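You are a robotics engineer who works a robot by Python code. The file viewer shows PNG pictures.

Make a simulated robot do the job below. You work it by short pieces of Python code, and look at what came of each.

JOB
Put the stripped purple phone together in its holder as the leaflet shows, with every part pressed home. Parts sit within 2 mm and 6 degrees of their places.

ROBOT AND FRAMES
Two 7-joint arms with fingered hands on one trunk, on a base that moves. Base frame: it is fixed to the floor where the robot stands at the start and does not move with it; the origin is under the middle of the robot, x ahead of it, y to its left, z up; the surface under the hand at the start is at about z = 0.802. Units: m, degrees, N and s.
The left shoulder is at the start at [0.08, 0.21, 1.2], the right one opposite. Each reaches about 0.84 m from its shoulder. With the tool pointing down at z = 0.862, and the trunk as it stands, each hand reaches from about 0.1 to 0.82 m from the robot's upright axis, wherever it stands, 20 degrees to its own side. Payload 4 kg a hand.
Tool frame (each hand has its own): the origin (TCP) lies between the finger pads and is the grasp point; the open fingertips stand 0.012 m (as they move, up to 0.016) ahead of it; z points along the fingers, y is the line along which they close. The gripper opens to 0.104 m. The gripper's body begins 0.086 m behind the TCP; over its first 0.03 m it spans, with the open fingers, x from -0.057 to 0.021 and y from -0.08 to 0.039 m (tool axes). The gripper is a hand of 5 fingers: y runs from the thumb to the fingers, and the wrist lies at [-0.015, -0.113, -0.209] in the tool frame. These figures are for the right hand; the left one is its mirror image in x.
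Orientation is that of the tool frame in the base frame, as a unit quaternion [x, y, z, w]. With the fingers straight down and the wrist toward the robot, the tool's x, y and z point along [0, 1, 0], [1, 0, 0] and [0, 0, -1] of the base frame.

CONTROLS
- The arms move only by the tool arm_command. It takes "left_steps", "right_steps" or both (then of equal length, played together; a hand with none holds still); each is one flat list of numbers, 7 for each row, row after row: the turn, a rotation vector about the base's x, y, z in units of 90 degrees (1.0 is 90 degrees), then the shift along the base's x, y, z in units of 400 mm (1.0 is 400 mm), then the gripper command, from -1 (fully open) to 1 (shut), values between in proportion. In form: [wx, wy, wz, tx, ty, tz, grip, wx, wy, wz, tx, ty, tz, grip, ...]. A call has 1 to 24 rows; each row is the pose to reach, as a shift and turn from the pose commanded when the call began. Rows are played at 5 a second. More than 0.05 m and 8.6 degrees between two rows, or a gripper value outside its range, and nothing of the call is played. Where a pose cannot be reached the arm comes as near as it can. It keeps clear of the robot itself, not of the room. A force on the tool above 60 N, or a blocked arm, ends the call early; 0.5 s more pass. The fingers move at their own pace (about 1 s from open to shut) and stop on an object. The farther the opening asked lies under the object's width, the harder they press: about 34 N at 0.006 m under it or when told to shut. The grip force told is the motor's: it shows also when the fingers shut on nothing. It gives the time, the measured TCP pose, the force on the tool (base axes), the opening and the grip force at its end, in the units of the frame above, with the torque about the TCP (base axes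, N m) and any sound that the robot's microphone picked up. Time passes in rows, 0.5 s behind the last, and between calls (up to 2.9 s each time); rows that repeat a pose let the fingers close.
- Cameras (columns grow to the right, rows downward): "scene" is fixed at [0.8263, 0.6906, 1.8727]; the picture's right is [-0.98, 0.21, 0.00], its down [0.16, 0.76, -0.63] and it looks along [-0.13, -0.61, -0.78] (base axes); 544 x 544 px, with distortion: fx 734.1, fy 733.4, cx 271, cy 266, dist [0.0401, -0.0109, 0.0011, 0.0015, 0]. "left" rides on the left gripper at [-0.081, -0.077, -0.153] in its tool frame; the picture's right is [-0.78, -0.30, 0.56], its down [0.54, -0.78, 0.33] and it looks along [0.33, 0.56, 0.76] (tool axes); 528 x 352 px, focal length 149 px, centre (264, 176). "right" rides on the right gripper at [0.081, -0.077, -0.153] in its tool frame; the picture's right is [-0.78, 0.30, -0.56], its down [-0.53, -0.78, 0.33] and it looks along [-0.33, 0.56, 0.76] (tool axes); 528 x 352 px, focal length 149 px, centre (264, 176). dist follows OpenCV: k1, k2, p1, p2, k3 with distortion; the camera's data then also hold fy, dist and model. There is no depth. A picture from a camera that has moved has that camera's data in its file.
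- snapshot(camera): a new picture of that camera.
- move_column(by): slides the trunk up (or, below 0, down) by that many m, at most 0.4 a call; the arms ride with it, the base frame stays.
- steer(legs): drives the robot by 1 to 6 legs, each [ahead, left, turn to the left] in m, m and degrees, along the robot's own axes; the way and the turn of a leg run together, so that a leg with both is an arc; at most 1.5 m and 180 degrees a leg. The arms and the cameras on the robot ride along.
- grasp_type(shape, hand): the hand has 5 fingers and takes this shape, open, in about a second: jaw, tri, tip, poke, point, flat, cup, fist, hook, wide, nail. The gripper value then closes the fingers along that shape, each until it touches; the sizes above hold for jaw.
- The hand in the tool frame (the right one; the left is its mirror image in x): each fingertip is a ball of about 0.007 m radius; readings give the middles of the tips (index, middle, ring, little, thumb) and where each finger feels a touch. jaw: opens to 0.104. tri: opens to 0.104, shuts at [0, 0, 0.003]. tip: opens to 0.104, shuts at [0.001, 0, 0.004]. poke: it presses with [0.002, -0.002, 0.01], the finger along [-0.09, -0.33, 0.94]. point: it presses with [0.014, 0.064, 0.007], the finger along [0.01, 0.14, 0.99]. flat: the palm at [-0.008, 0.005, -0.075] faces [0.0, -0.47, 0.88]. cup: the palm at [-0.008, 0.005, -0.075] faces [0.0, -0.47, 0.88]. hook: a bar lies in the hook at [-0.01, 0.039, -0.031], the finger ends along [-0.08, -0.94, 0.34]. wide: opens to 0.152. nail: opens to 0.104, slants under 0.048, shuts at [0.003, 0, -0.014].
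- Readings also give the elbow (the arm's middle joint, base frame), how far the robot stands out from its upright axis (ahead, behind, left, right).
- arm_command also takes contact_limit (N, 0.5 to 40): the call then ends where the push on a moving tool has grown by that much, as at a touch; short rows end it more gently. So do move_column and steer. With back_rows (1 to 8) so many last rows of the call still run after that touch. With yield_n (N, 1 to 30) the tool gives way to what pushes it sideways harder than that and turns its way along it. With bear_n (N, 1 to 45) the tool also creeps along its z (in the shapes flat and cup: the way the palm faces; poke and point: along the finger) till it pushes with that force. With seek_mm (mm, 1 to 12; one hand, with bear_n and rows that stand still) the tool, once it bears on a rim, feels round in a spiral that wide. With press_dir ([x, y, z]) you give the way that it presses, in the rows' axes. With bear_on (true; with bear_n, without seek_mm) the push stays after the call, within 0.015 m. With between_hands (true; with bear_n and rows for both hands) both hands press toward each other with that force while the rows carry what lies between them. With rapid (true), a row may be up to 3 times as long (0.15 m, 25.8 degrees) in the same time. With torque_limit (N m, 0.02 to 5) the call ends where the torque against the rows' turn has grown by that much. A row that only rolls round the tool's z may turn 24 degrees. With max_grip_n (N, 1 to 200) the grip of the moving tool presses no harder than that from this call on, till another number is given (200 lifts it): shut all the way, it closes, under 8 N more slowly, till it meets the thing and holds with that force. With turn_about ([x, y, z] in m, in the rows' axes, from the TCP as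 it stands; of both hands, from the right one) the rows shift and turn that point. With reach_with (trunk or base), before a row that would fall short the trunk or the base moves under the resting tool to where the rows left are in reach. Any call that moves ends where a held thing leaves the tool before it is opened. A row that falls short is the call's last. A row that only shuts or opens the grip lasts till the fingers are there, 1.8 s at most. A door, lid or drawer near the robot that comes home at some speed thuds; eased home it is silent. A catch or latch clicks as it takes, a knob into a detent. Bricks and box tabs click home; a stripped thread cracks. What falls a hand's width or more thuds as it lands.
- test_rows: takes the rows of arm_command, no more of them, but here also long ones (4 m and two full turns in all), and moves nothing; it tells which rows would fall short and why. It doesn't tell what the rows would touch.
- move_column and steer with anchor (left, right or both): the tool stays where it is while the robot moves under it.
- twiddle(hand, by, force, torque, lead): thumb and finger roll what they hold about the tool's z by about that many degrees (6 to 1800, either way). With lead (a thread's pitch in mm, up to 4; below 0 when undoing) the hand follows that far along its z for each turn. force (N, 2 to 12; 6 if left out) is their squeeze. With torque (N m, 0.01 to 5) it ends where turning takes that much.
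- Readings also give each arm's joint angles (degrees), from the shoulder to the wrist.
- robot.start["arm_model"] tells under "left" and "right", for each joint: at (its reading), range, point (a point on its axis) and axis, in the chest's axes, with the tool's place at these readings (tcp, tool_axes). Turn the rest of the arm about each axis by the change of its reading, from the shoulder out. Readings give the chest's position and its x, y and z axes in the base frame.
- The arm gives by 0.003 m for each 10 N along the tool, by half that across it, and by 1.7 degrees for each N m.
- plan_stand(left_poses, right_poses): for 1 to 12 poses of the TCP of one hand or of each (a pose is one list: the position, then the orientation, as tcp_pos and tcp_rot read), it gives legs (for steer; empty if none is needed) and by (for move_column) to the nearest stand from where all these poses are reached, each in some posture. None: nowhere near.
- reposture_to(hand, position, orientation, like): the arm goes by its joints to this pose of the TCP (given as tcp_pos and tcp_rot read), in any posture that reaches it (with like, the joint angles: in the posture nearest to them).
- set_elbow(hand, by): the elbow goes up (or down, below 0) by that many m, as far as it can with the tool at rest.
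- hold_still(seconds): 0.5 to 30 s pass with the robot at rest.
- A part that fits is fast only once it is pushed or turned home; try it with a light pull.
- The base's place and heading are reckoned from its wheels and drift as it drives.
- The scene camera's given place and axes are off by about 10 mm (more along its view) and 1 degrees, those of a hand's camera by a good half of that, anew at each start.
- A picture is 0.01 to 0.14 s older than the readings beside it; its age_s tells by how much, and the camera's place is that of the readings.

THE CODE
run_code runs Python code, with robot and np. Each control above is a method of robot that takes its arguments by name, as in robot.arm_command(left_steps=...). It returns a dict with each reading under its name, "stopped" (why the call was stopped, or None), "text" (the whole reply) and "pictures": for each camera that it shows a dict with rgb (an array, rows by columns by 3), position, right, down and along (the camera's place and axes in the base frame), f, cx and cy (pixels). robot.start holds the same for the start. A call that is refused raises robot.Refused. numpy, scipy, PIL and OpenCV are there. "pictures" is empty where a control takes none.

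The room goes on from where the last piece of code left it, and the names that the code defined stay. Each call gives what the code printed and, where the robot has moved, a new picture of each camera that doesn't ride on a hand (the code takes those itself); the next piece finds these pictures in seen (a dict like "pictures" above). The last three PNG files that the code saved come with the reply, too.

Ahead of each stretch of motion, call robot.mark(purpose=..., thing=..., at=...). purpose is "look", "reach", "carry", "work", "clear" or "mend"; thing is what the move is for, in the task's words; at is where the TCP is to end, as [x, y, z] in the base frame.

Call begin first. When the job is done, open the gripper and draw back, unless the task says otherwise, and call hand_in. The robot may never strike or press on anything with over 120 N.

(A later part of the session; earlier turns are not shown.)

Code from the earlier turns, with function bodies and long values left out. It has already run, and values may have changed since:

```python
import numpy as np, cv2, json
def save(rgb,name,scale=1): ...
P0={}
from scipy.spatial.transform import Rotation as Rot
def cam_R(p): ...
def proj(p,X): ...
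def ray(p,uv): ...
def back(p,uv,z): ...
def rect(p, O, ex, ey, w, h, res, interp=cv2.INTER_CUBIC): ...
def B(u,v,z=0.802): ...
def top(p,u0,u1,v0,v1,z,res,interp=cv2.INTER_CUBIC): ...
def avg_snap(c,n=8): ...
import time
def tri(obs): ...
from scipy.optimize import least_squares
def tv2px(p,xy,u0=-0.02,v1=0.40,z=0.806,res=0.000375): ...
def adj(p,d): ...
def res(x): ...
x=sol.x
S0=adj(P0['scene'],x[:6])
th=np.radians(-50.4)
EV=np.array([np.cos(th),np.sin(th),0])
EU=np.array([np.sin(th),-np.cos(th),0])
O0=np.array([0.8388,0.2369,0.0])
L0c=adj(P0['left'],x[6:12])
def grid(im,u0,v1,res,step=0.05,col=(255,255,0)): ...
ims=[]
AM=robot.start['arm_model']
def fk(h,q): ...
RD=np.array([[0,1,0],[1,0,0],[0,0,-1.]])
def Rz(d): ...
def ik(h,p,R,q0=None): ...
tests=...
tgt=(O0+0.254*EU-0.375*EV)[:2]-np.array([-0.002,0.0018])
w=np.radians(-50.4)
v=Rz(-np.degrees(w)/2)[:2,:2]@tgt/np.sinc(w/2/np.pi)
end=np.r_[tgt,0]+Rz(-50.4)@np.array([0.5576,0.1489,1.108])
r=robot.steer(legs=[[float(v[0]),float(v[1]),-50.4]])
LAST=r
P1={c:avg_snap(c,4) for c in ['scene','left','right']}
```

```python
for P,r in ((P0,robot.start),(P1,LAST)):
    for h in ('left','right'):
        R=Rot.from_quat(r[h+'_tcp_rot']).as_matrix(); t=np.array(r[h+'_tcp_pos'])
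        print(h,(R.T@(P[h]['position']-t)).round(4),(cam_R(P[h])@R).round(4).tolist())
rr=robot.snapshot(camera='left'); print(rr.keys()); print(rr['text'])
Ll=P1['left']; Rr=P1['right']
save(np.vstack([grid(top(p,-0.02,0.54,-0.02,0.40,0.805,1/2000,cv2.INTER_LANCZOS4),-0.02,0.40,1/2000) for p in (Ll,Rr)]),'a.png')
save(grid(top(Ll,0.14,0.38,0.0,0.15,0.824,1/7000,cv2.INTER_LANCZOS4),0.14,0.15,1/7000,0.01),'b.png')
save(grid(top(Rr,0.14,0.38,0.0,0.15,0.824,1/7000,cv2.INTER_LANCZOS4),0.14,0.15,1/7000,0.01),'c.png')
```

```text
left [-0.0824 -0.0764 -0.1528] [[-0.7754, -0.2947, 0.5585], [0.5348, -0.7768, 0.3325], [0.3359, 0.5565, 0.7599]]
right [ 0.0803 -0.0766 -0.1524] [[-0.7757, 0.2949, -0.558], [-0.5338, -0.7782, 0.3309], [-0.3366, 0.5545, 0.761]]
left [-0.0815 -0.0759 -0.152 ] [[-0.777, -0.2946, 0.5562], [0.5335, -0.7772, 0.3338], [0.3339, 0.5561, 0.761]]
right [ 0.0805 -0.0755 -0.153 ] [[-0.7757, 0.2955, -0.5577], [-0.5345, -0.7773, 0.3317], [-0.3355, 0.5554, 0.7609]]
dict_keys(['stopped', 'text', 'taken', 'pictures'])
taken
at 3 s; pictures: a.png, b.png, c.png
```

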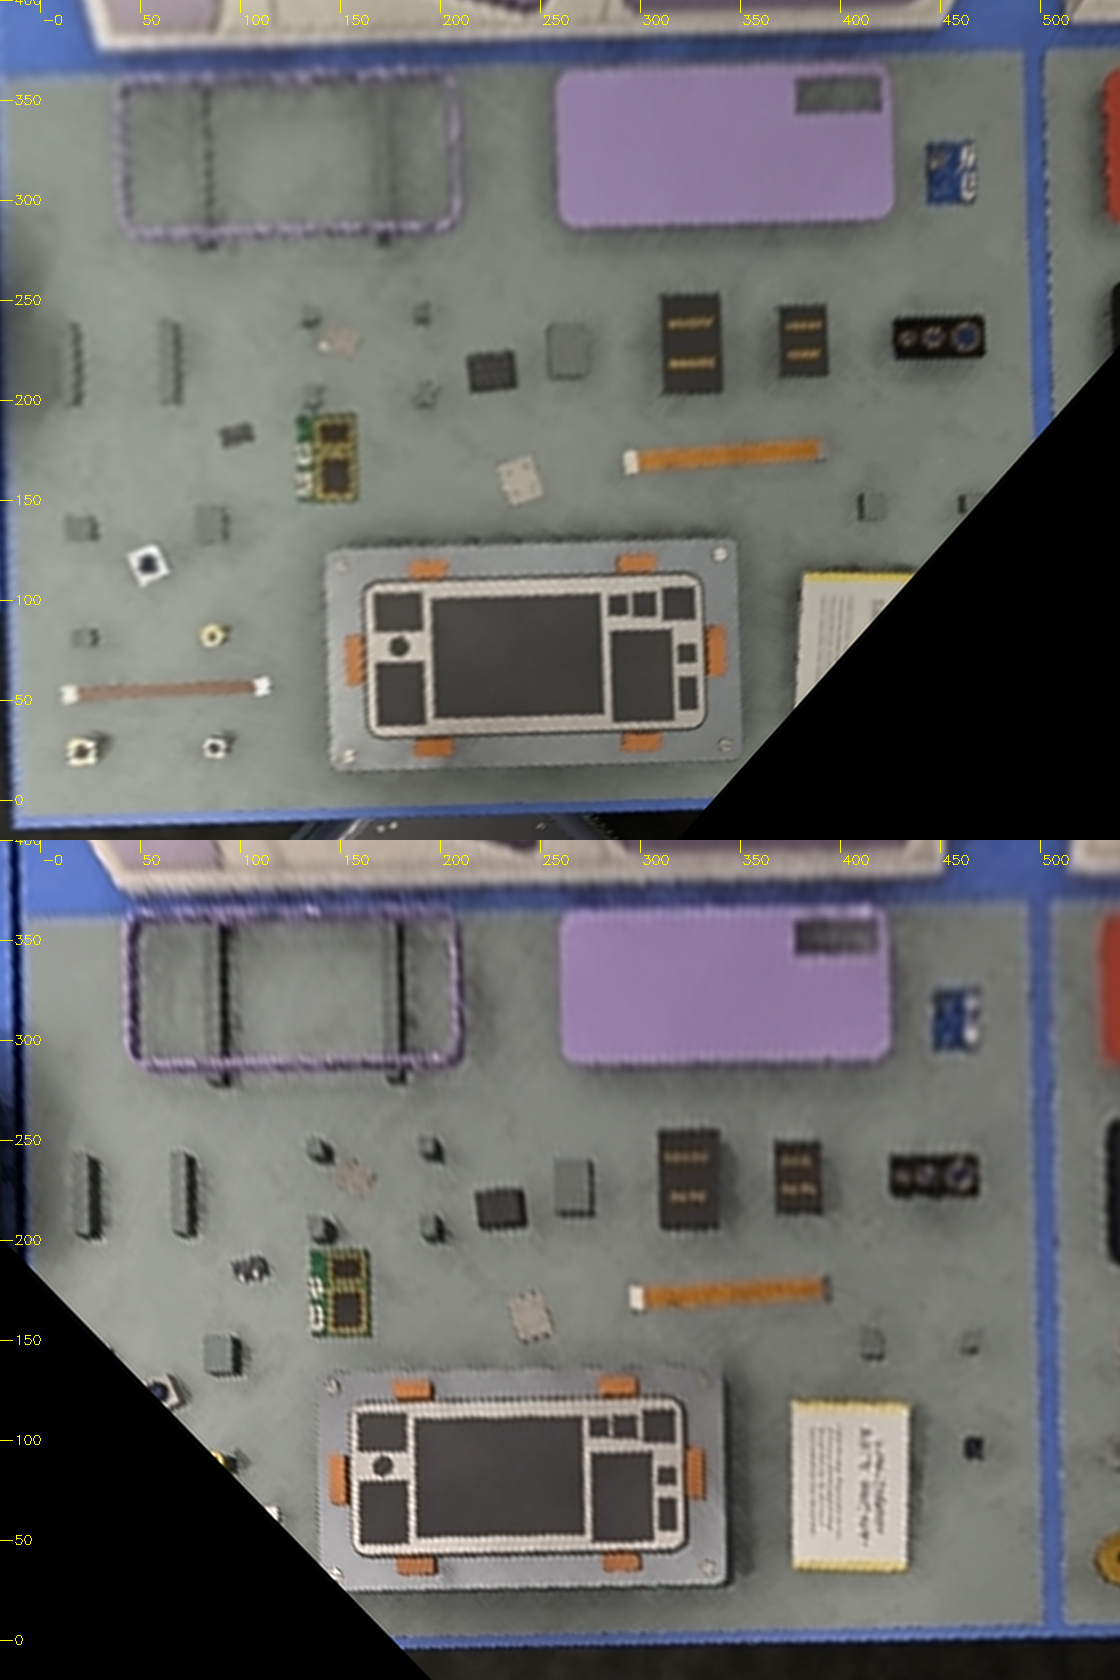

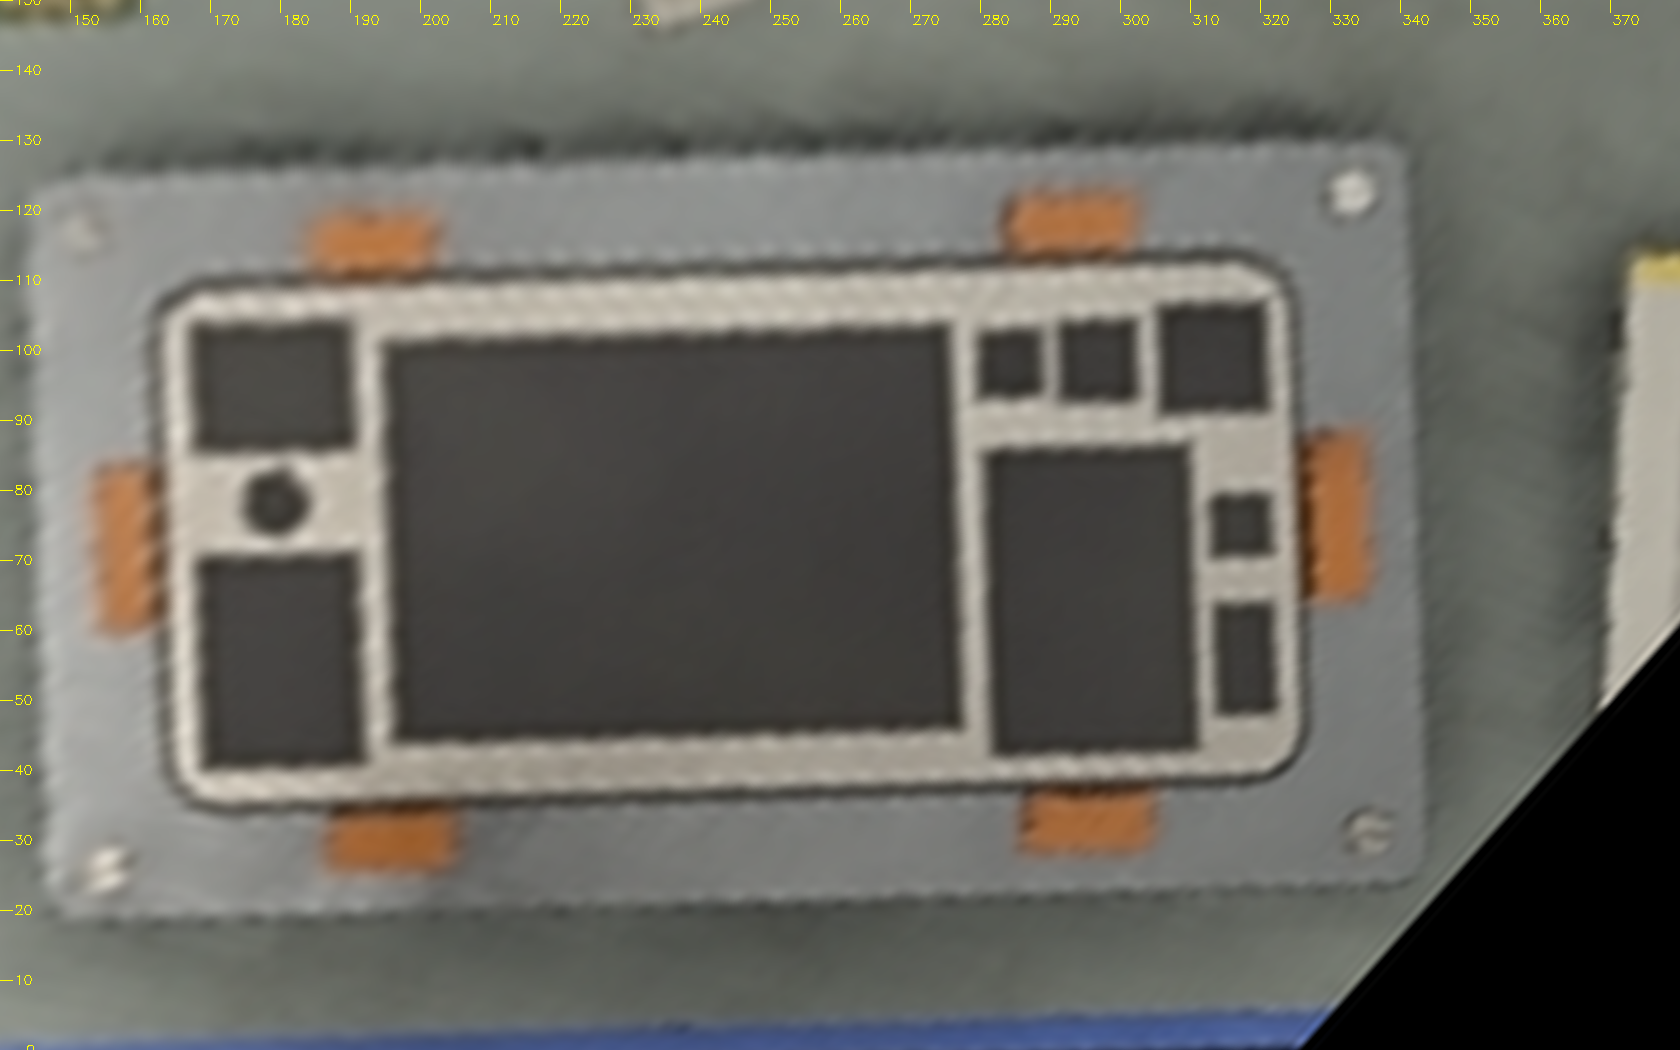

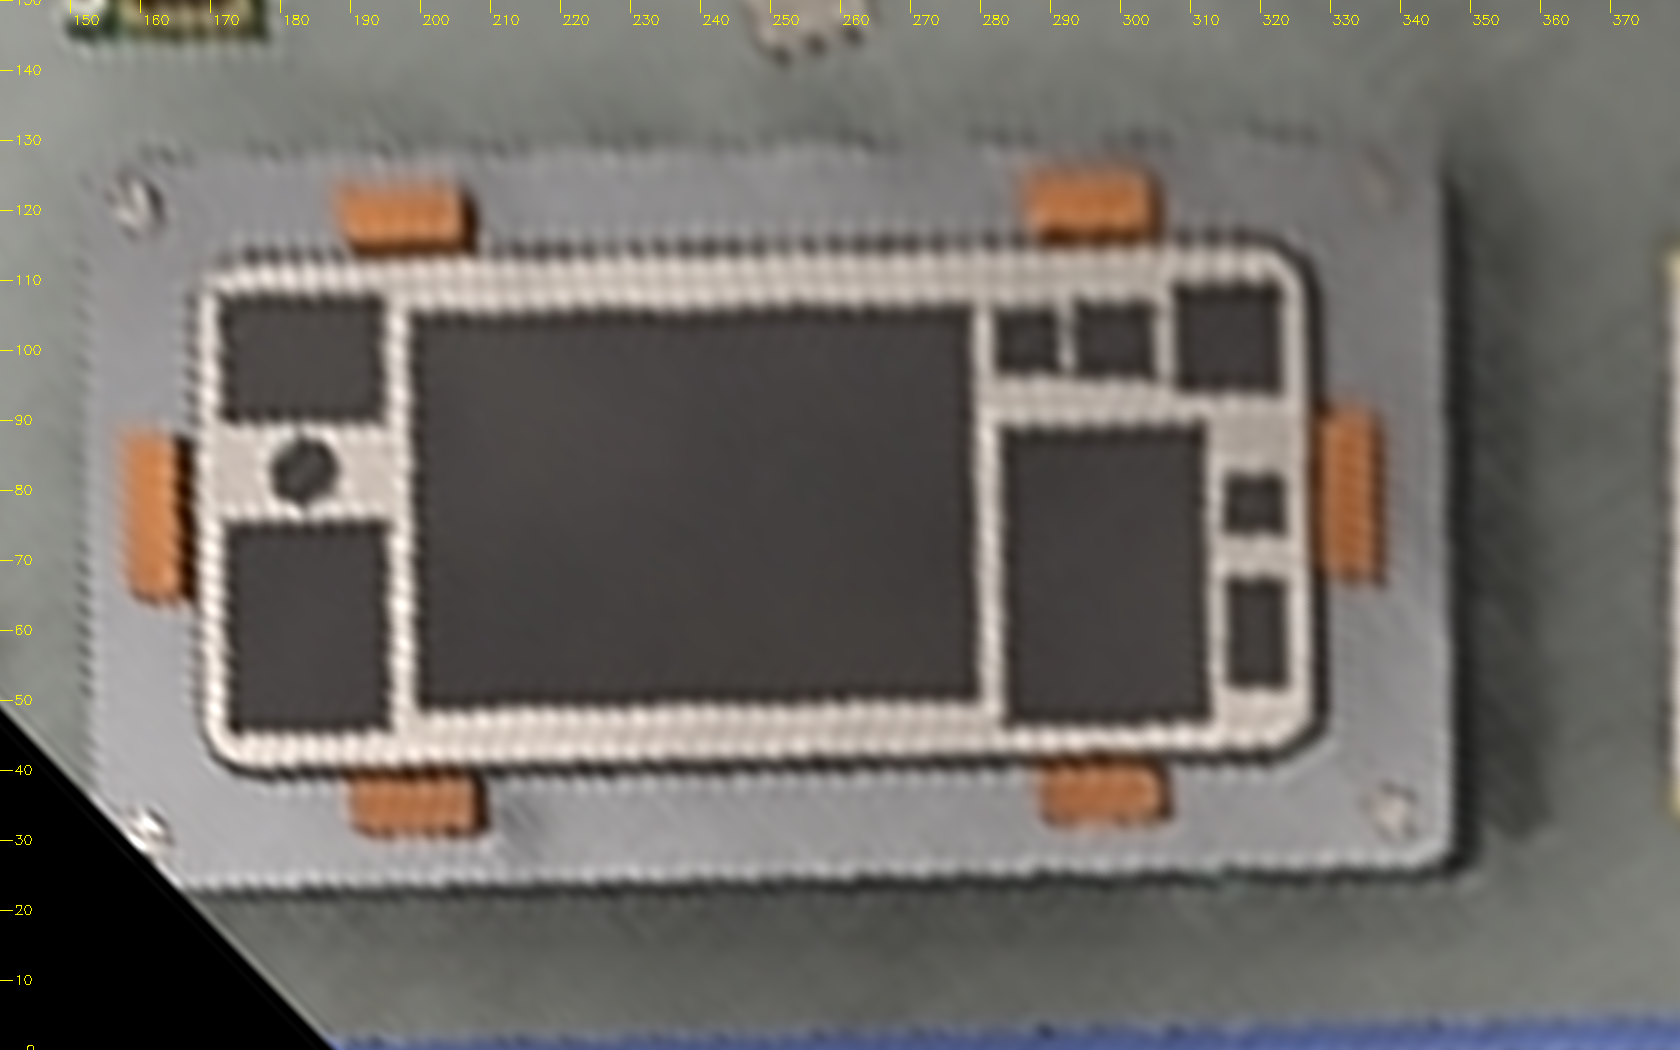

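```python
for h in ('left','right'):
    for P in (P0,P1): print(h,P[h]['position'],cam_R(P[h])[:,2])
for P in (P0,P1):
    Rl=cam_R(P['left']);Rr_=cam_R(P['right'])
    print((Rl@(P['right']['position']-P['left']['position'])).round(4),np.degrees(Rot.from_matrix(Rl@Rr_.T).as_rotvec()).round(3))
def quad(p,c4,W=1680,H=1188):
    M=cv2.getPerspectiveTransform(np.float32([[0,0],[W,0],[W,H],[0,H]]),np.float32(c4))
    return cv2.warpPerspective(p['rgb'],M,(W,H),flags=cv2.INTER_LANCZOS4|cv2.WARP_INVERSE_MAP)
l=P1['left']
def inter(a,b,c,d):
    h=lambda p:np.r_[p,1.]; x=np.cross(np.cross(h(a),h(b)),np.cross(h(c),h(d))); return x[:2]/x[2]
TRl=inter([665,337],[1003,0],[1225,298],[1131,0])
save(quad(l,np.array([[665,337],TRl,[1225,298],[848,543]])/3-.33),'a.png')
```

```text
left [0.4814 0.0667 1.261 ] [-0.557  -0.3322 -0.7612]
left [0.7719 0.0395 1.2614] [-0.5595 -0.331  -0.7598]
right [ 0.3506 -0.1992  1.2352] [ 0.558  -0.3309 -0.761 ]
right [ 0.4848 -0.0367  1.2358] [ 0.5554 -0.3322 -0.7624]
[ 0.2594 -0.0318 -0.142 ] [-3.9000e-02  4.1628e+01 -6.6222e+01]
[ 0.2595 -0.0337 -0.1428] [ -0.108  41.596 -66.262]
at 3 s; pictures: a.png
```

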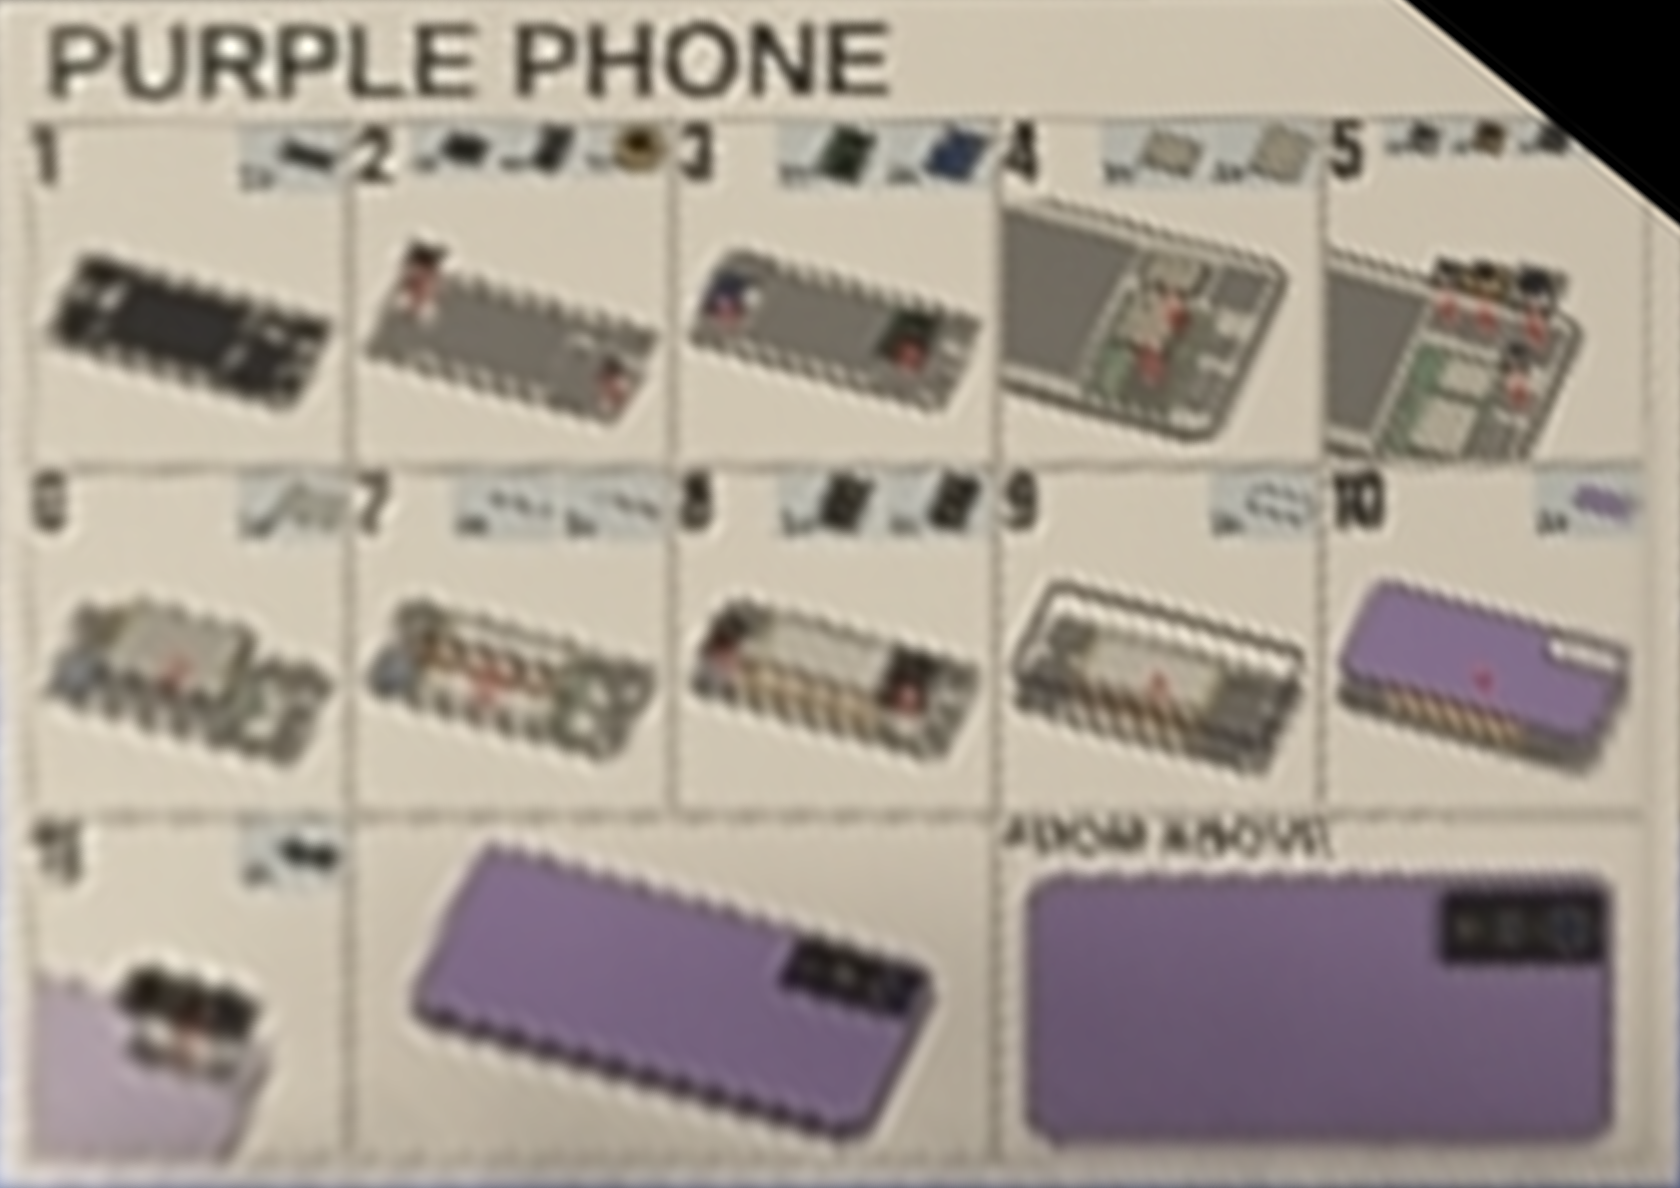

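```python
pc=B(0.246,0.076,0)
th=np.radians(-49.05)
EV=np.array([np.cos(th),np.sin(th),0]); EU=np.array([np.sin(th),-np.cos(th),0]); O0=pc-0.254*EU-0.075*EV
RW=np.array([EU,EV,[0,0,1.]])   # base -> bench
def toW(X): return (np.asarray(X)-O0)@RW.T
def toB(X): return np.asarray(X)@RW+O0
def camW(p):
    q=dict(p); q['position']=toW(p['position'])
    for k in ('right','down','along'): q[k]=RW@p[k]
    return q
l=P1['left']; r_=P1['right']
for n,a,b in [('BL',[848,543],[330,118]),('BR',[1225,298],[707,402]),('TR',TRl,[868,165])]:
    print(n,toW(tri([(l,np.array(a)/3-.33),(r_,np.array(b)/3-.33)])).round(4))
CH=toW(LAST['chest position']); print('chest',CH)
RCH=RW@Rz(-49.15)  # chest axes in bench frame
print(toW(LAST['left_tcp_pos']),toW(LAST['right_tcp_pos']))
MOUNT={'left':(np.array([-0.0812,-0.0763,-0.1527]),np.array([[-0.776,-0.295,0.5575],[0.534,-0.7775,0.332],[0.3355,0.5555,0.7608]])),
       'right':(np.array([0.0812,-0.0763,-0.1527]),np.array([[-0.776,0.295,-0.5575],[-0.534,-0.7775,0.332],[-0.3355,0.5555,0.7608]]))}
for h in MOUNT: MOUNT[h]=(MOUNT[h][0],Rot.from_matrix(MOUNT[h][1]).as_matrix())
RD0=np.array([[-1,0,0],[0,1,0],[0,0,-1.]])  # tool axes (columns) in bench frame, fingers down, wrist to the robot
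def simcam(h,t,R):
    m,Rm=MOUNT[h]; Rc=Rm@R.T
    return dict(position=t+R@m,right=Rc[0],down=Rc[1],along=Rc[2],f=148.8,cx=264.,cy=176.)
def ikW(h,t,R,q0=None): return ik(h,RCH.T@(t-CH),RCH.T@R,q0)
```

```text
BL [0.0451 0.3868 0.7976]
BR [0.4723 0.3876 0.7947]
TR [0.4683 0.537  1.058 ]
chest [ 0.2524009  -0.36763909  1.2002    ]
[0.10430763 0.18614143 1.1097    ] [0.53328597 0.05446544 1.0825    ]
at 3 s; pictures: none, as the robot has not moved
```

```python
from scipy.optimize import minimize
LTL=np.array([0.049,0.526,1.062]); LEX=np.array([1.,0,0]); LEY=np.array([0,0.380-0.526,0.803-1.062]); LEY/=np.linalg.norm(LEY)
LN=np.cross(LEY,LEX); LN*=np.sign(LN[2]); print(LN)
def LP(a,b): return LTL+a*0.00025*LEX+b*0.00025*LEY   # a,b in px of the 1680x1188 picture
maskL=np.zeros((352,528),np.uint8)
cv2.fillPoly(maskL,[np.int32(np.array([[0,680],[230,620],[320,620],[520,490],[610,430],[700,430],[800,480],[900,600],[900,700],[880,810],[800,800],[620,720],[500,900],[480,1056],[0,1056]])/3)],1)
MASK={'left':maskL,'right':maskL[:,::-1].copy()}
DT={}
for h in MASK:
    m=1-MASK[h]; m=np.pad(m,1); DT[h]=(cv2.distanceTransform(m,cv2.DIST_L2,3)-cv2.distanceTransform(1-m,cv2.DIST_L2,3))[1:-1,1:-1]
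def body(h):
    s=-1 if h=='left' else 1
    S=[([0.003,0.02,-0.003],0.012),([0.003,-0.02,-0.003],0.012),([-0.02,0.058,0.0],0.012),([-0.043,0.057,-0.019],0.012),([0.006,0.059,0.003],0.012),([-0.02,0.04,-0.06],0.04),([0,-0.04,-0.05],0.025),([-0.015,-0.03,-0.11],0.05),([0.081,-0.077,-0.153],0.03),([-0.015,-0.113,-0.209],0.065)]
    return np.array([[s*a[0],a[1],a[2]] for a,_ in S]),np.array([r for _,r in S])
def leaf_dist(X):
    d=X-LTL; a=np.clip(d@LEX,0,0.42); b=np.clip(d@LEY,0,0.297)
    return np.linalg.norm(d-a[:,None]*LEX-b[:,None]*LEY,axis=1)*np.where((d@LN<0)&(d@LEY>0),-1,1)
def look_cost(xx,h,targets,verbose=False):
    t=xx[:3]; R=Rot.from_rotvec(xx[3:]).as_matrix()@RD0; c=simcam(h,t,R)
    X=np.array([LP(*a) for a in targets]); u=proj(c,X); J=np.stack([proj(c,X+0.001*LEX)-u,proj(c,X+0.001*LEY)-u],2)
    sv=np.linalg.svd(J,compute_uv=False)[:,1]
    uc=np.clip(u,[0,0],[527,351]); mg=DT[h][uc[:,1].astype(int),uc[:,0].astype(int)]-np.linalg.norm(u-uc,axis=1)
    b,rad=body(h); Xb=t+b@R.T; cl=np.minimum(leaf_dist(Xb)-rad,Xb[:,2]-rad-0.84)
    if verbose: print('px/mm',sv.round(2),'margin',mg.round(0),'clear',cl.round(3))
    return -np.mean(np.log(sv+1e-3))*0.5-0.5*np.log(sv.min()+1e-3)+0.05*np.sum(np.maximum(0,10-mg))+100*np.sum(np.maximum(0,0.028-cl))+0.08*np.sum(xx[3:]**2)
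TA=[(400,130),(660,130),(990,130),(420,280),(620,400),(900,350),(130,680),(430,650),(600,720),(720,640),(920,700),(520,500),(900,500)]
rng=np.random.default_rng(0); sols=[]
for k in range(14):
    x0=np.r_[0.15+0.05*rng.normal(),0.42+0.02*rng.normal(),1.02+0.04*rng.normal(),1.0+0.3*rng.normal(),0.4*rng.normal(),0.4*rng.normal()]
    s_=minimize(look_cost,x0,args=('left',TA),method='Nelder-Mead',options=dict(maxfev=1500,initial_simplex=x0+np.vstack([np.zeros(6),np.diag([.03,.03,.03,.3,.3,.3])])))
    sols.append((s_.fun,s_.x))
sols.sort(key=lambda a:a[0])
for f_,xx in sols[:5]:
    q,e,mg=ikW('left',xx[:3],Rot.from_rotvec(xx[3:]).as_matrix()@RD0)
    print(round(f_,3),xx[:3].round(3),np.degrees(xx[3:]).round(0),'ik',round(e,1),round(mg),q.round(0)); look_cost(xx,'left',TA,True)
```

```text
[ 0.         -0.87112605  0.49105947]
0.09 [0.091 0.576 1.103] [ 17.  31. -47.] ik 98.1 0 [ -1.  94. -62.   2.  74. -37. -63.]
px/mm [0.97 0.98 0.98 0.99 1.01 1.01 1.02 1.04 1.06 1.05 1.07 1.02 1.03] margin [ 69.  90.  11. 107.  97.  30.  30.  32.  11.  31.  11.  72.  28.] clear [0.062 0.041 0.102 0.122 0.082 0.081 0.056 0.09  0.138 0.178]
0.149 [0.154 0.549 1.102] [ 24.  45. -49.] ik 55.5 0 [ -8.  92. -58.   2.  56. -29. -59.]
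px/mm [0.89 0.92 0.89 0.96 1.04 1.01 1.12 1.16 1.23 1.19 1.23 1.09 1.1 ] margin [ 31.  53.  64.  70. 120.  67.  11.  32.  11.  46.  24.  89.  53.] clear [0.039 0.028 0.077 0.098 0.055 0.057 0.053 0.084 0.146 0.183]
0.253 [0.082 0.509 1.088] [34. -9. -7.] ik 0.1 7 [  2.  85.  -2.   9.  30. -26. -23.]
px/mm [0.76 0.8  0.85 0.78 0.84 0.88 0.76 0.83 0.88 0.9  0.96 0.83 0.91] margin [27. 79. 81. 46. 96. 70. 21. 48. 47. 68. 11. 84. 47.] clear [0.028 0.028 0.053 0.062 0.054 0.056 0.064 0.089 0.182 0.195]
0.255 [0.073 0.5   1.085] [ 40. -19.   2.] ik 0.0 25 [  1.  72.   6.  27.  24. -24. -12.]
px/mm [0.76 0.8  0.86 0.79 0.86 0.91 0.78 0.86 0.93 0.94 1.02 0.86 0.95] margin [30. 80. 63. 45. 86. 61. 11. 24. 11. 33. 11. 60. 43.] clear [0.028 0.032 0.044 0.054 0.051 0.052 0.068 0.092 0.188 0.198]
0.257 [0.083 0.511 1.093] [ 25.  16. -25.] ik 16.6 0 [ -0.  92. -43.   2.  57. -32. -39.]
px/mm [0.76 0.8  0.85 0.78 0.84 0.89 0.76 0.83 0.89 0.9  0.97 0.83 0.92] margin [ 34.  82.  61.  58. 113.  96.  74.  93.  54.  55.  11. 110.  62.] clear [0.028 0.03  0.059 0.079 0.045 0.065 0.068 0.099 0.178 0.203]
at 3 s; pictures: none, as the robot has not moved
```

```python
def cost2(xx,h,T):
    R=Rot.from_rotvec(xx[3:]).as_matrix()@RD0; s=1 if h=='left' else -1
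    w=xx[:3]+R@np.array([0.015*s,-0.113,-0.209]); sh=CH+np.array([-0.21*s,0.077,0])
    return look_cost(xx,h,T)+100*max(0,np.linalg.norm(w-sh)-0.565)
def search(h,T,u0,z0,n=10):
    sols=[]
    for k in range(n):
        x0=np.r_[u0+0.05*rng.normal(),0.42+0.02*rng.normal(),z0+0.04*rng.normal(),0.9+0.4*rng.normal(),0.4*rng.normal(),0.4*rng.normal()]
        for it in range(2):
            s_=minimize(cost2,x0,args=(h,T),method='Nelder-Mead',options=dict(maxfev=900,initial_simplex=x0+np.vstack([np.zeros(6),np.diag([.03,.03,.03,.3,.3,.3])]))); x0=s_.x
        sols.append((s_.fun,s_.x))
    sols.sort(key=lambda a:a[0])
    for f_,xx in sols[:3]:
        q,e,mg=ikW(h,xx[:3],Rot.from_rotvec(xx[3:]).as_matrix()@RD0)
        print(h,round(f_,3),xx[:3].round(3),np.degrees(xx[3:]).round(0),'ik',round(e,1),round(mg),q.round(0)); look_cost(xx,h,T,True)
    return sols
T7=[(420,640),(600,700),(520,500),(650,500),(720,640),(900,680),(420,260),(620,380)]
T5=[(1400,130),(1640,130),(1440,270),(1560,280),(1520,370),(1450,430),(1160,270),(1150,330)]
s7=search('left',T7,0.12,1.0); s5=search('right',T5,0.45,1.08); s5l=search('left',T5,0.35,1.08)
```

```text
left 0.012 [0.114 0.351 0.892] [  7. -15.  65.] ik 0.0 33 [-29.  67.  52.  35. -76. -65.  79.]
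px/mm [0.94 0.94 1.3  1.48 1.17 1.26 1.66 1.84] margin [ 65.  86. 120.  73.  84.  11.  11.  41.] clear [0.043 0.044 0.032 0.044 0.029 0.063 0.076 0.104 0.121 0.187]
left 0.082 [0.04  0.362 0.939] [12. 11. 14.] ik 0.0 53 [-14.  54.  18.  55. -35. -60.  12.]
px/mm [0.84 0.95 0.97 1.11 1.12 1.37 0.91 1.11] margin [86. 92. 66. 36. 53. 11. 36. 14.] clear [0.058 0.085 0.05  0.076 0.028 0.06  0.113 0.128 0.179 0.211]
left 0.1 [0.067 0.367 0.96 ] [ 6. 22. 18.] ik 0.0 37 [-18.  65.  17.  39. -52. -67.  22.]
px/mm [0.8  0.95 0.99 1.17 1.18 1.56 0.89 1.18] margin [ 70. 102.  81.  50.  64.  11.  57.  31.] clear [0.061 0.091 0.044 0.068 0.028 0.057 0.118 0.122 0.155 0.217]
right -0.132 [0.511 0.407 0.937] [ 10.   2. -33.] ik 0.0 30 [ 12.  71. -48.  32.  13. -59.  54.]
px/mm [1.54 1.04 1.29 1.09 1.08 1.08 1.96 1.82] margin [11. 55. 74. 81. 75. 85. 11. 11.] clear [0.047 0.051 0.079 0.103 0.057 0.062 0.077 0.093 0.125 0.19 ]
right -0.075 [0.527 0.404 0.966] [  8.  -4. -28.] ik 0.0 30 [ 12.  73. -44.  32.  11. -63.  43.]
px/mm [1.4  0.99 1.19 1.03 0.99 1.   1.8  1.69] margin [22. 70. 78. 81. 83. 95. 11. 11.] clear [0.067 0.075 0.094 0.118 0.069 0.076 0.096 0.108 0.138 0.201]
right -0.052 [0.555 0.421 0.967] [ 14.  -0. -17.] ik 0.0 33 [ 18.  70. -41.  35.  18. -51.  28.]
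px/mm [1.26 0.99 1.12 1.   0.99 1.   1.52 1.47] margin [ 26.  73.  76.  94.  98. 115.  11.  11.] clear [0.083 0.086 0.11  0.134 0.086 0.091 0.104 0.119 0.153 0.211]
left 0.057 [0.226 0.448 1.072] [46. 22.  2.] ik 0.0 31 [-21.  66. -11.  33. -64. -41.  53.]
px/mm [0.94 1.14 1.13 1.28 1.37 1.36 0.91 0.94] margin [83. 11. 76. 31. 11. 15. 92. 98.] clear [0.057 0.068 0.059 0.085 0.047 0.086 0.104 0.136 0.177 0.221]
left 0.066 [0.231 0.446 1.078] [51. 26.  1.] ik 0.0 30 [-21.  65. -14.  32. -71. -41.  58.]
px/mm [0.92 1.09 1.13 1.27 1.39 1.41 0.92 0.96] margin [ 84.  11.  79.  35.  11.  11.  93. 100.] clear [0.063 0.071 0.069 0.096 0.056 0.094 0.106 0.139 0.173 0.208]
left 0.093 [0.229 0.465 1.063] [53.  6.  3.] ik 0.0 31 [-17.  64. -11.  33. -69. -29.  74.]
px/mm [0.9  1.03 1.06 1.16 1.25 1.26 0.9  0.94] margin [112.  38.  70.  23.  11.  20.  78.  79.] clear [0.042 0.047 0.044 0.064 0.039 0.071 0.083 0.118 0.176 0.196]
at 3 s; pictures: none, as the robot has not moved
```

```python
from scipy.spatial.transform import Slerp
from scipy.interpolate import CubicSpline, PchipInterpolator
import pickle
def readW(r,h): return toW(r[h+'_tcp_pos']), RW@Rot.from_quat(r[h+'_tcp_rot']).as_matrix()
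def camtool(p,h):
    m,Rm=MOUNT[h]; R=(Rm.T@cam_R(p)).T; R=Rot.from_matrix(R).as_matrix(); return p['position']-R@m,R
def rv(R): return np.degrees(Rot.from_matrix(R@RD0.T).as_rotvec())
def RV(*a): return Rot.from_rotvec(np.radians(a)).as_matrix()@RD0
def RY(yaw): return Rz(yaw)@RD0
CMD={}; GRIP={'left':-1.,'right':-1.}
for h in ('left','right'):
    t1,R1=readW(LAST,h); t2,R2=camtool(camW(P1[h]),h); print(h,t1,rv(R1),t2,rv(R2))
    CMD[h]=((t1+t2)/2,RY((rv(R1)[2]+rv(R2)[2])/2))
VIEWS=[]
def addview(c,p,r,epoch=1,tag=''):
    v=dict(cam=c,rgb=p['rgb'],given=camW(p),epoch=epoch,tag=tag,id=len(VIEWS))
    if c!='scene':
        v['read']=readW(r,c); v['cmd']=(CMD[c][0].copy(),CMD[c][1].copy()); v['tips']=np.array(r[c+'_fingertips']); v['width']=r[c+'_gripper_width']; v['shape']=r[c+'_shape']; v['q']=r[c+'_joint angles']
    VIEWS.append(v); return v
for c in ('scene','left','right'): addview(c,P0[c],robot.start,0,'start')
for c in ('scene','left','right'): addview(c,P1[c],LAST,1,'stand')
def look(c,tag='',n=4):
    time.sleep(0.05); return addview(c,avg_snap(c,n),LAST,1,tag)
def g_of(w): return float(np.clip(1-2*w/0.104,-1,1))
def path(h,wps,grip=None,speed=0.16,wspeed=35.,nmin=2,n=None,gspan=(0,1)):
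    """wps: list of (t,R) in the bench frame -> list of (t,R,g), eased along a smooth curve"""
    ts=np.array([CMD[h][0]]+[np.asarray(w[0],float) for w in wps]); Rs=[CMD[h][1]]+[w[1] for w in wps]
    ws=np.array([Rot.from_matrix(R@Rs[0].T).as_rotvec() for R in Rs])
    seg=np.maximum(np.maximum(np.linalg.norm(np.diff(ts,axis=0),axis=1)/speed,np.degrees(np.linalg.norm(np.diff(ws,axis=0),axis=1))/wspeed),1e-4)
    s=np.r_[0,np.cumsum(seg)]; ft=PchipInterpolator(s,ts); fw=PchipInterpolator(s,ws)
    N=n or max(nmin,int(np.ceil(s[-1]*5)))
    g0=GRIP[h]; g1=g0 if grip is None else grip
    while True:
        k=np.arange(1,N+1)/N; e=0.55*k+0.45*(3*k**2-2*k**3)
        T=ft(e*s[-1]); Wv=fw(e*s[-1]); Rr=Rot.from_rotvec(np.vstack([np.zeros(3),Wv]))
        if (np.linalg.norm(np.diff(np.vstack([ts[0],T]),axis=0),axis=1).max()<0.049 and np.degrees((Rr[1:]*Rr[:-1].inv()).magnitude()).max()<8.5) or n: break
        N+=1
    gg=g0+(g1-g0)*np.clip((k-gspan[0])/(gspan[1]-gspan[0]),0,1)
    return [(T[i],Rot.from_rotvec(Wv[i]).as_matrix()@Rs[0],gg[i]) for i in range(N)]
def rows(h,pp):
    t0,R0=CMD[h]; out=[]
    for t,R,g in pp:
        out+=list((Rot.from_matrix(R@R0.T).as_rotvec()@RW)/(np.pi/2))+list(((t-t0)@RW)/0.4)+[g]
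    return [float(round(a,6)) for a in out]
def brief(r,h):
    t,R=readW(r,h); F=RW@np.array(r[h+'_wrist_force'])
    ex={k:v for k,v in r.items() if k not in KNOWN}
    print(f"[{r['time']}] {h} read",(t*1000).round(1),rv(R).round(1),'cmd',(CMD[h][0]*1000).round(1),rv(CMD[h][1]).round(1),'F',F.round(1),'w',r[h+'_gripper_width'],'gf',r[h+'_gripper_force'],'stopped',r['stopped'],ex)
KNOWN=set(robot.start)|{'pictures'}
LOG=[]
def play(pl=None,pr=None,resync=False,**kw):
    global LAST
    P={h:p for h,p in (('left',pl),('right',pr)) if p}
    N=max(len(p) for p in P.values())
    for h in P: P[h]=P[h]+[P[h][-1]]*(N-len(P[h]))
    for i in range(0,N,24):
        r=robot.arm_command(**{h+'_steps':rows(h,P[h][i:i+24]) for h in P},**kw); LAST=r
        for h in P:
            e=P[h][i:i+24][-1]; GRIP[h]=e[2]; CMD[h]=(e[0].copy(),e[1].copy())
            if r['stopped'] or resync:
                CMD[h]=(readW(r,h)[0],CMD[h][1])
            brief(r,h)
        LOG.append({k:v for k,v in r.items() if k!='pictures'})
        if r['stopped']: break
    return r
def go(h,wps,grip=None,kw={},**pk):
    p=path(h,wps,grip,**pk); return play(*((p,None) if h=='left' else (None,p)),**kw)
def test(h,p): print(robot.test_rows(**{h+'_steps':rows(h,p[:24])})['text'])
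def mark(purpose,thing,t): robot.mark(purpose=purpose,thing=thing,at=[float(a) for a in toB(t).round(4)])
# label printer's top corner
print('printer',toW(tri([(P0['left'],np.array([855,290])/3),(P0['right'],np.array([655,120])/3)])))
xx=np.r_[0.075,0.362,0.945,np.radians([8,12,28])]; look_cost(xx,'left',T7,True)
pA=path('left',[(xx[:3],RV(8,12,28))],g_of(0.030)); print(len(pA)); test('left',pA)
```

```text
left [0.10430763 0.18614143 1.1097    ] [-0.02719686  0.25490631 -0.20019983] [0.10487899 0.18671002 1.10892874] [ 0.01978715  0.14267679 -0.20743448]
right [0.53328597 0.05446544 1.0825    ] [-0.06729944  0.14750456 -0.20020003] [0.53404966 0.05529315 1.08281128] [-0.07959627  0.12924685 -0.17282321]
printer [-0.01068983  0.29313505  0.86366759]
px/mm [0.8  0.92 1.01 1.19 1.15 1.46 0.96 1.25] margin [ 67. 111.  90.  68.  95.  -7.  49.  39.] clear [0.06  0.087 0.047 0.073 0.029 0.061 0.115 0.123 0.151 0.218]
8
every row is in reach
left fingertips at the last pose, as now bent (base frame): [[1.074, -0.102, 0.951], [1.081, -0.087, 0.953], [1.087, -0.072, 0.96], [1.084, -0.058, 0.981], [0.969, -0.054, 0.932]]
at 3 s; pictures: scene
```

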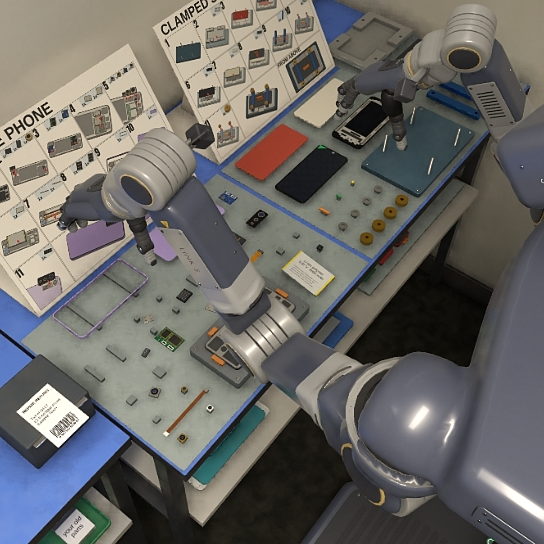

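```python
tA=np.array([0.068,0.362,0.948])
mark('look','the leaflet',tA)
LAST=robot.grasp_type(shape='nail',hand='left'); print(LAST['left_fingertips'],LAST['left_gripper_width'])
r=go('left',[(tA,RV(9,12,24))],g_of(0.030),speed=0.14)
print(r['left_fingertips'])
vA=look('left','leafA',6)
save(vA['rgb'],'a.png',3)
def leaf(p,a0,a1,b0,b1,sc=2,interp=cv2.INTER_LANCZOS4):
    return rect(p,LP(a0,b0),LEX,LEY,(a1-a0)*0.00025,(b1-b0)*0.00025,0.00025/sc,interp)
def asp(v,key='given'):
    q=dict(v[key]); q['rgb']=v['rgb']; return q
save(leaf(asp(vA),0,1100,80,860,1.6),'b.png')
```

```text
[[0.0001, 0.0577, 0.002], [0.0091, -0.003, -0.0456], [0.025, -0.0073, -0.0519], [0.0371, -0.0095, -0.0559], [0.0004, -0.0584, 0.0019]] 0.0976
[7.7] left read [ 65.9 362.5 947.6] [ 9.  12.1 24. ] cmd [ 68. 362. 948.] [ 9. 12. 24.] F [-0.8  0.8  0.6] w 0.0303 gf 0.1 stopped None {"left joints allow a turn about the tool's z of": [90.0, -40.0]}
[[-0.0018, 0.0233, -0.0138], [0.0091, -0.0046, -0.0468], [0.0253, -0.0067, -0.0544], [0.0371, -0.0091, -0.0617], [-0.0018, -0.0224, -0.0155]]
at 8 s; pictures: scene, a.png, b.png
```

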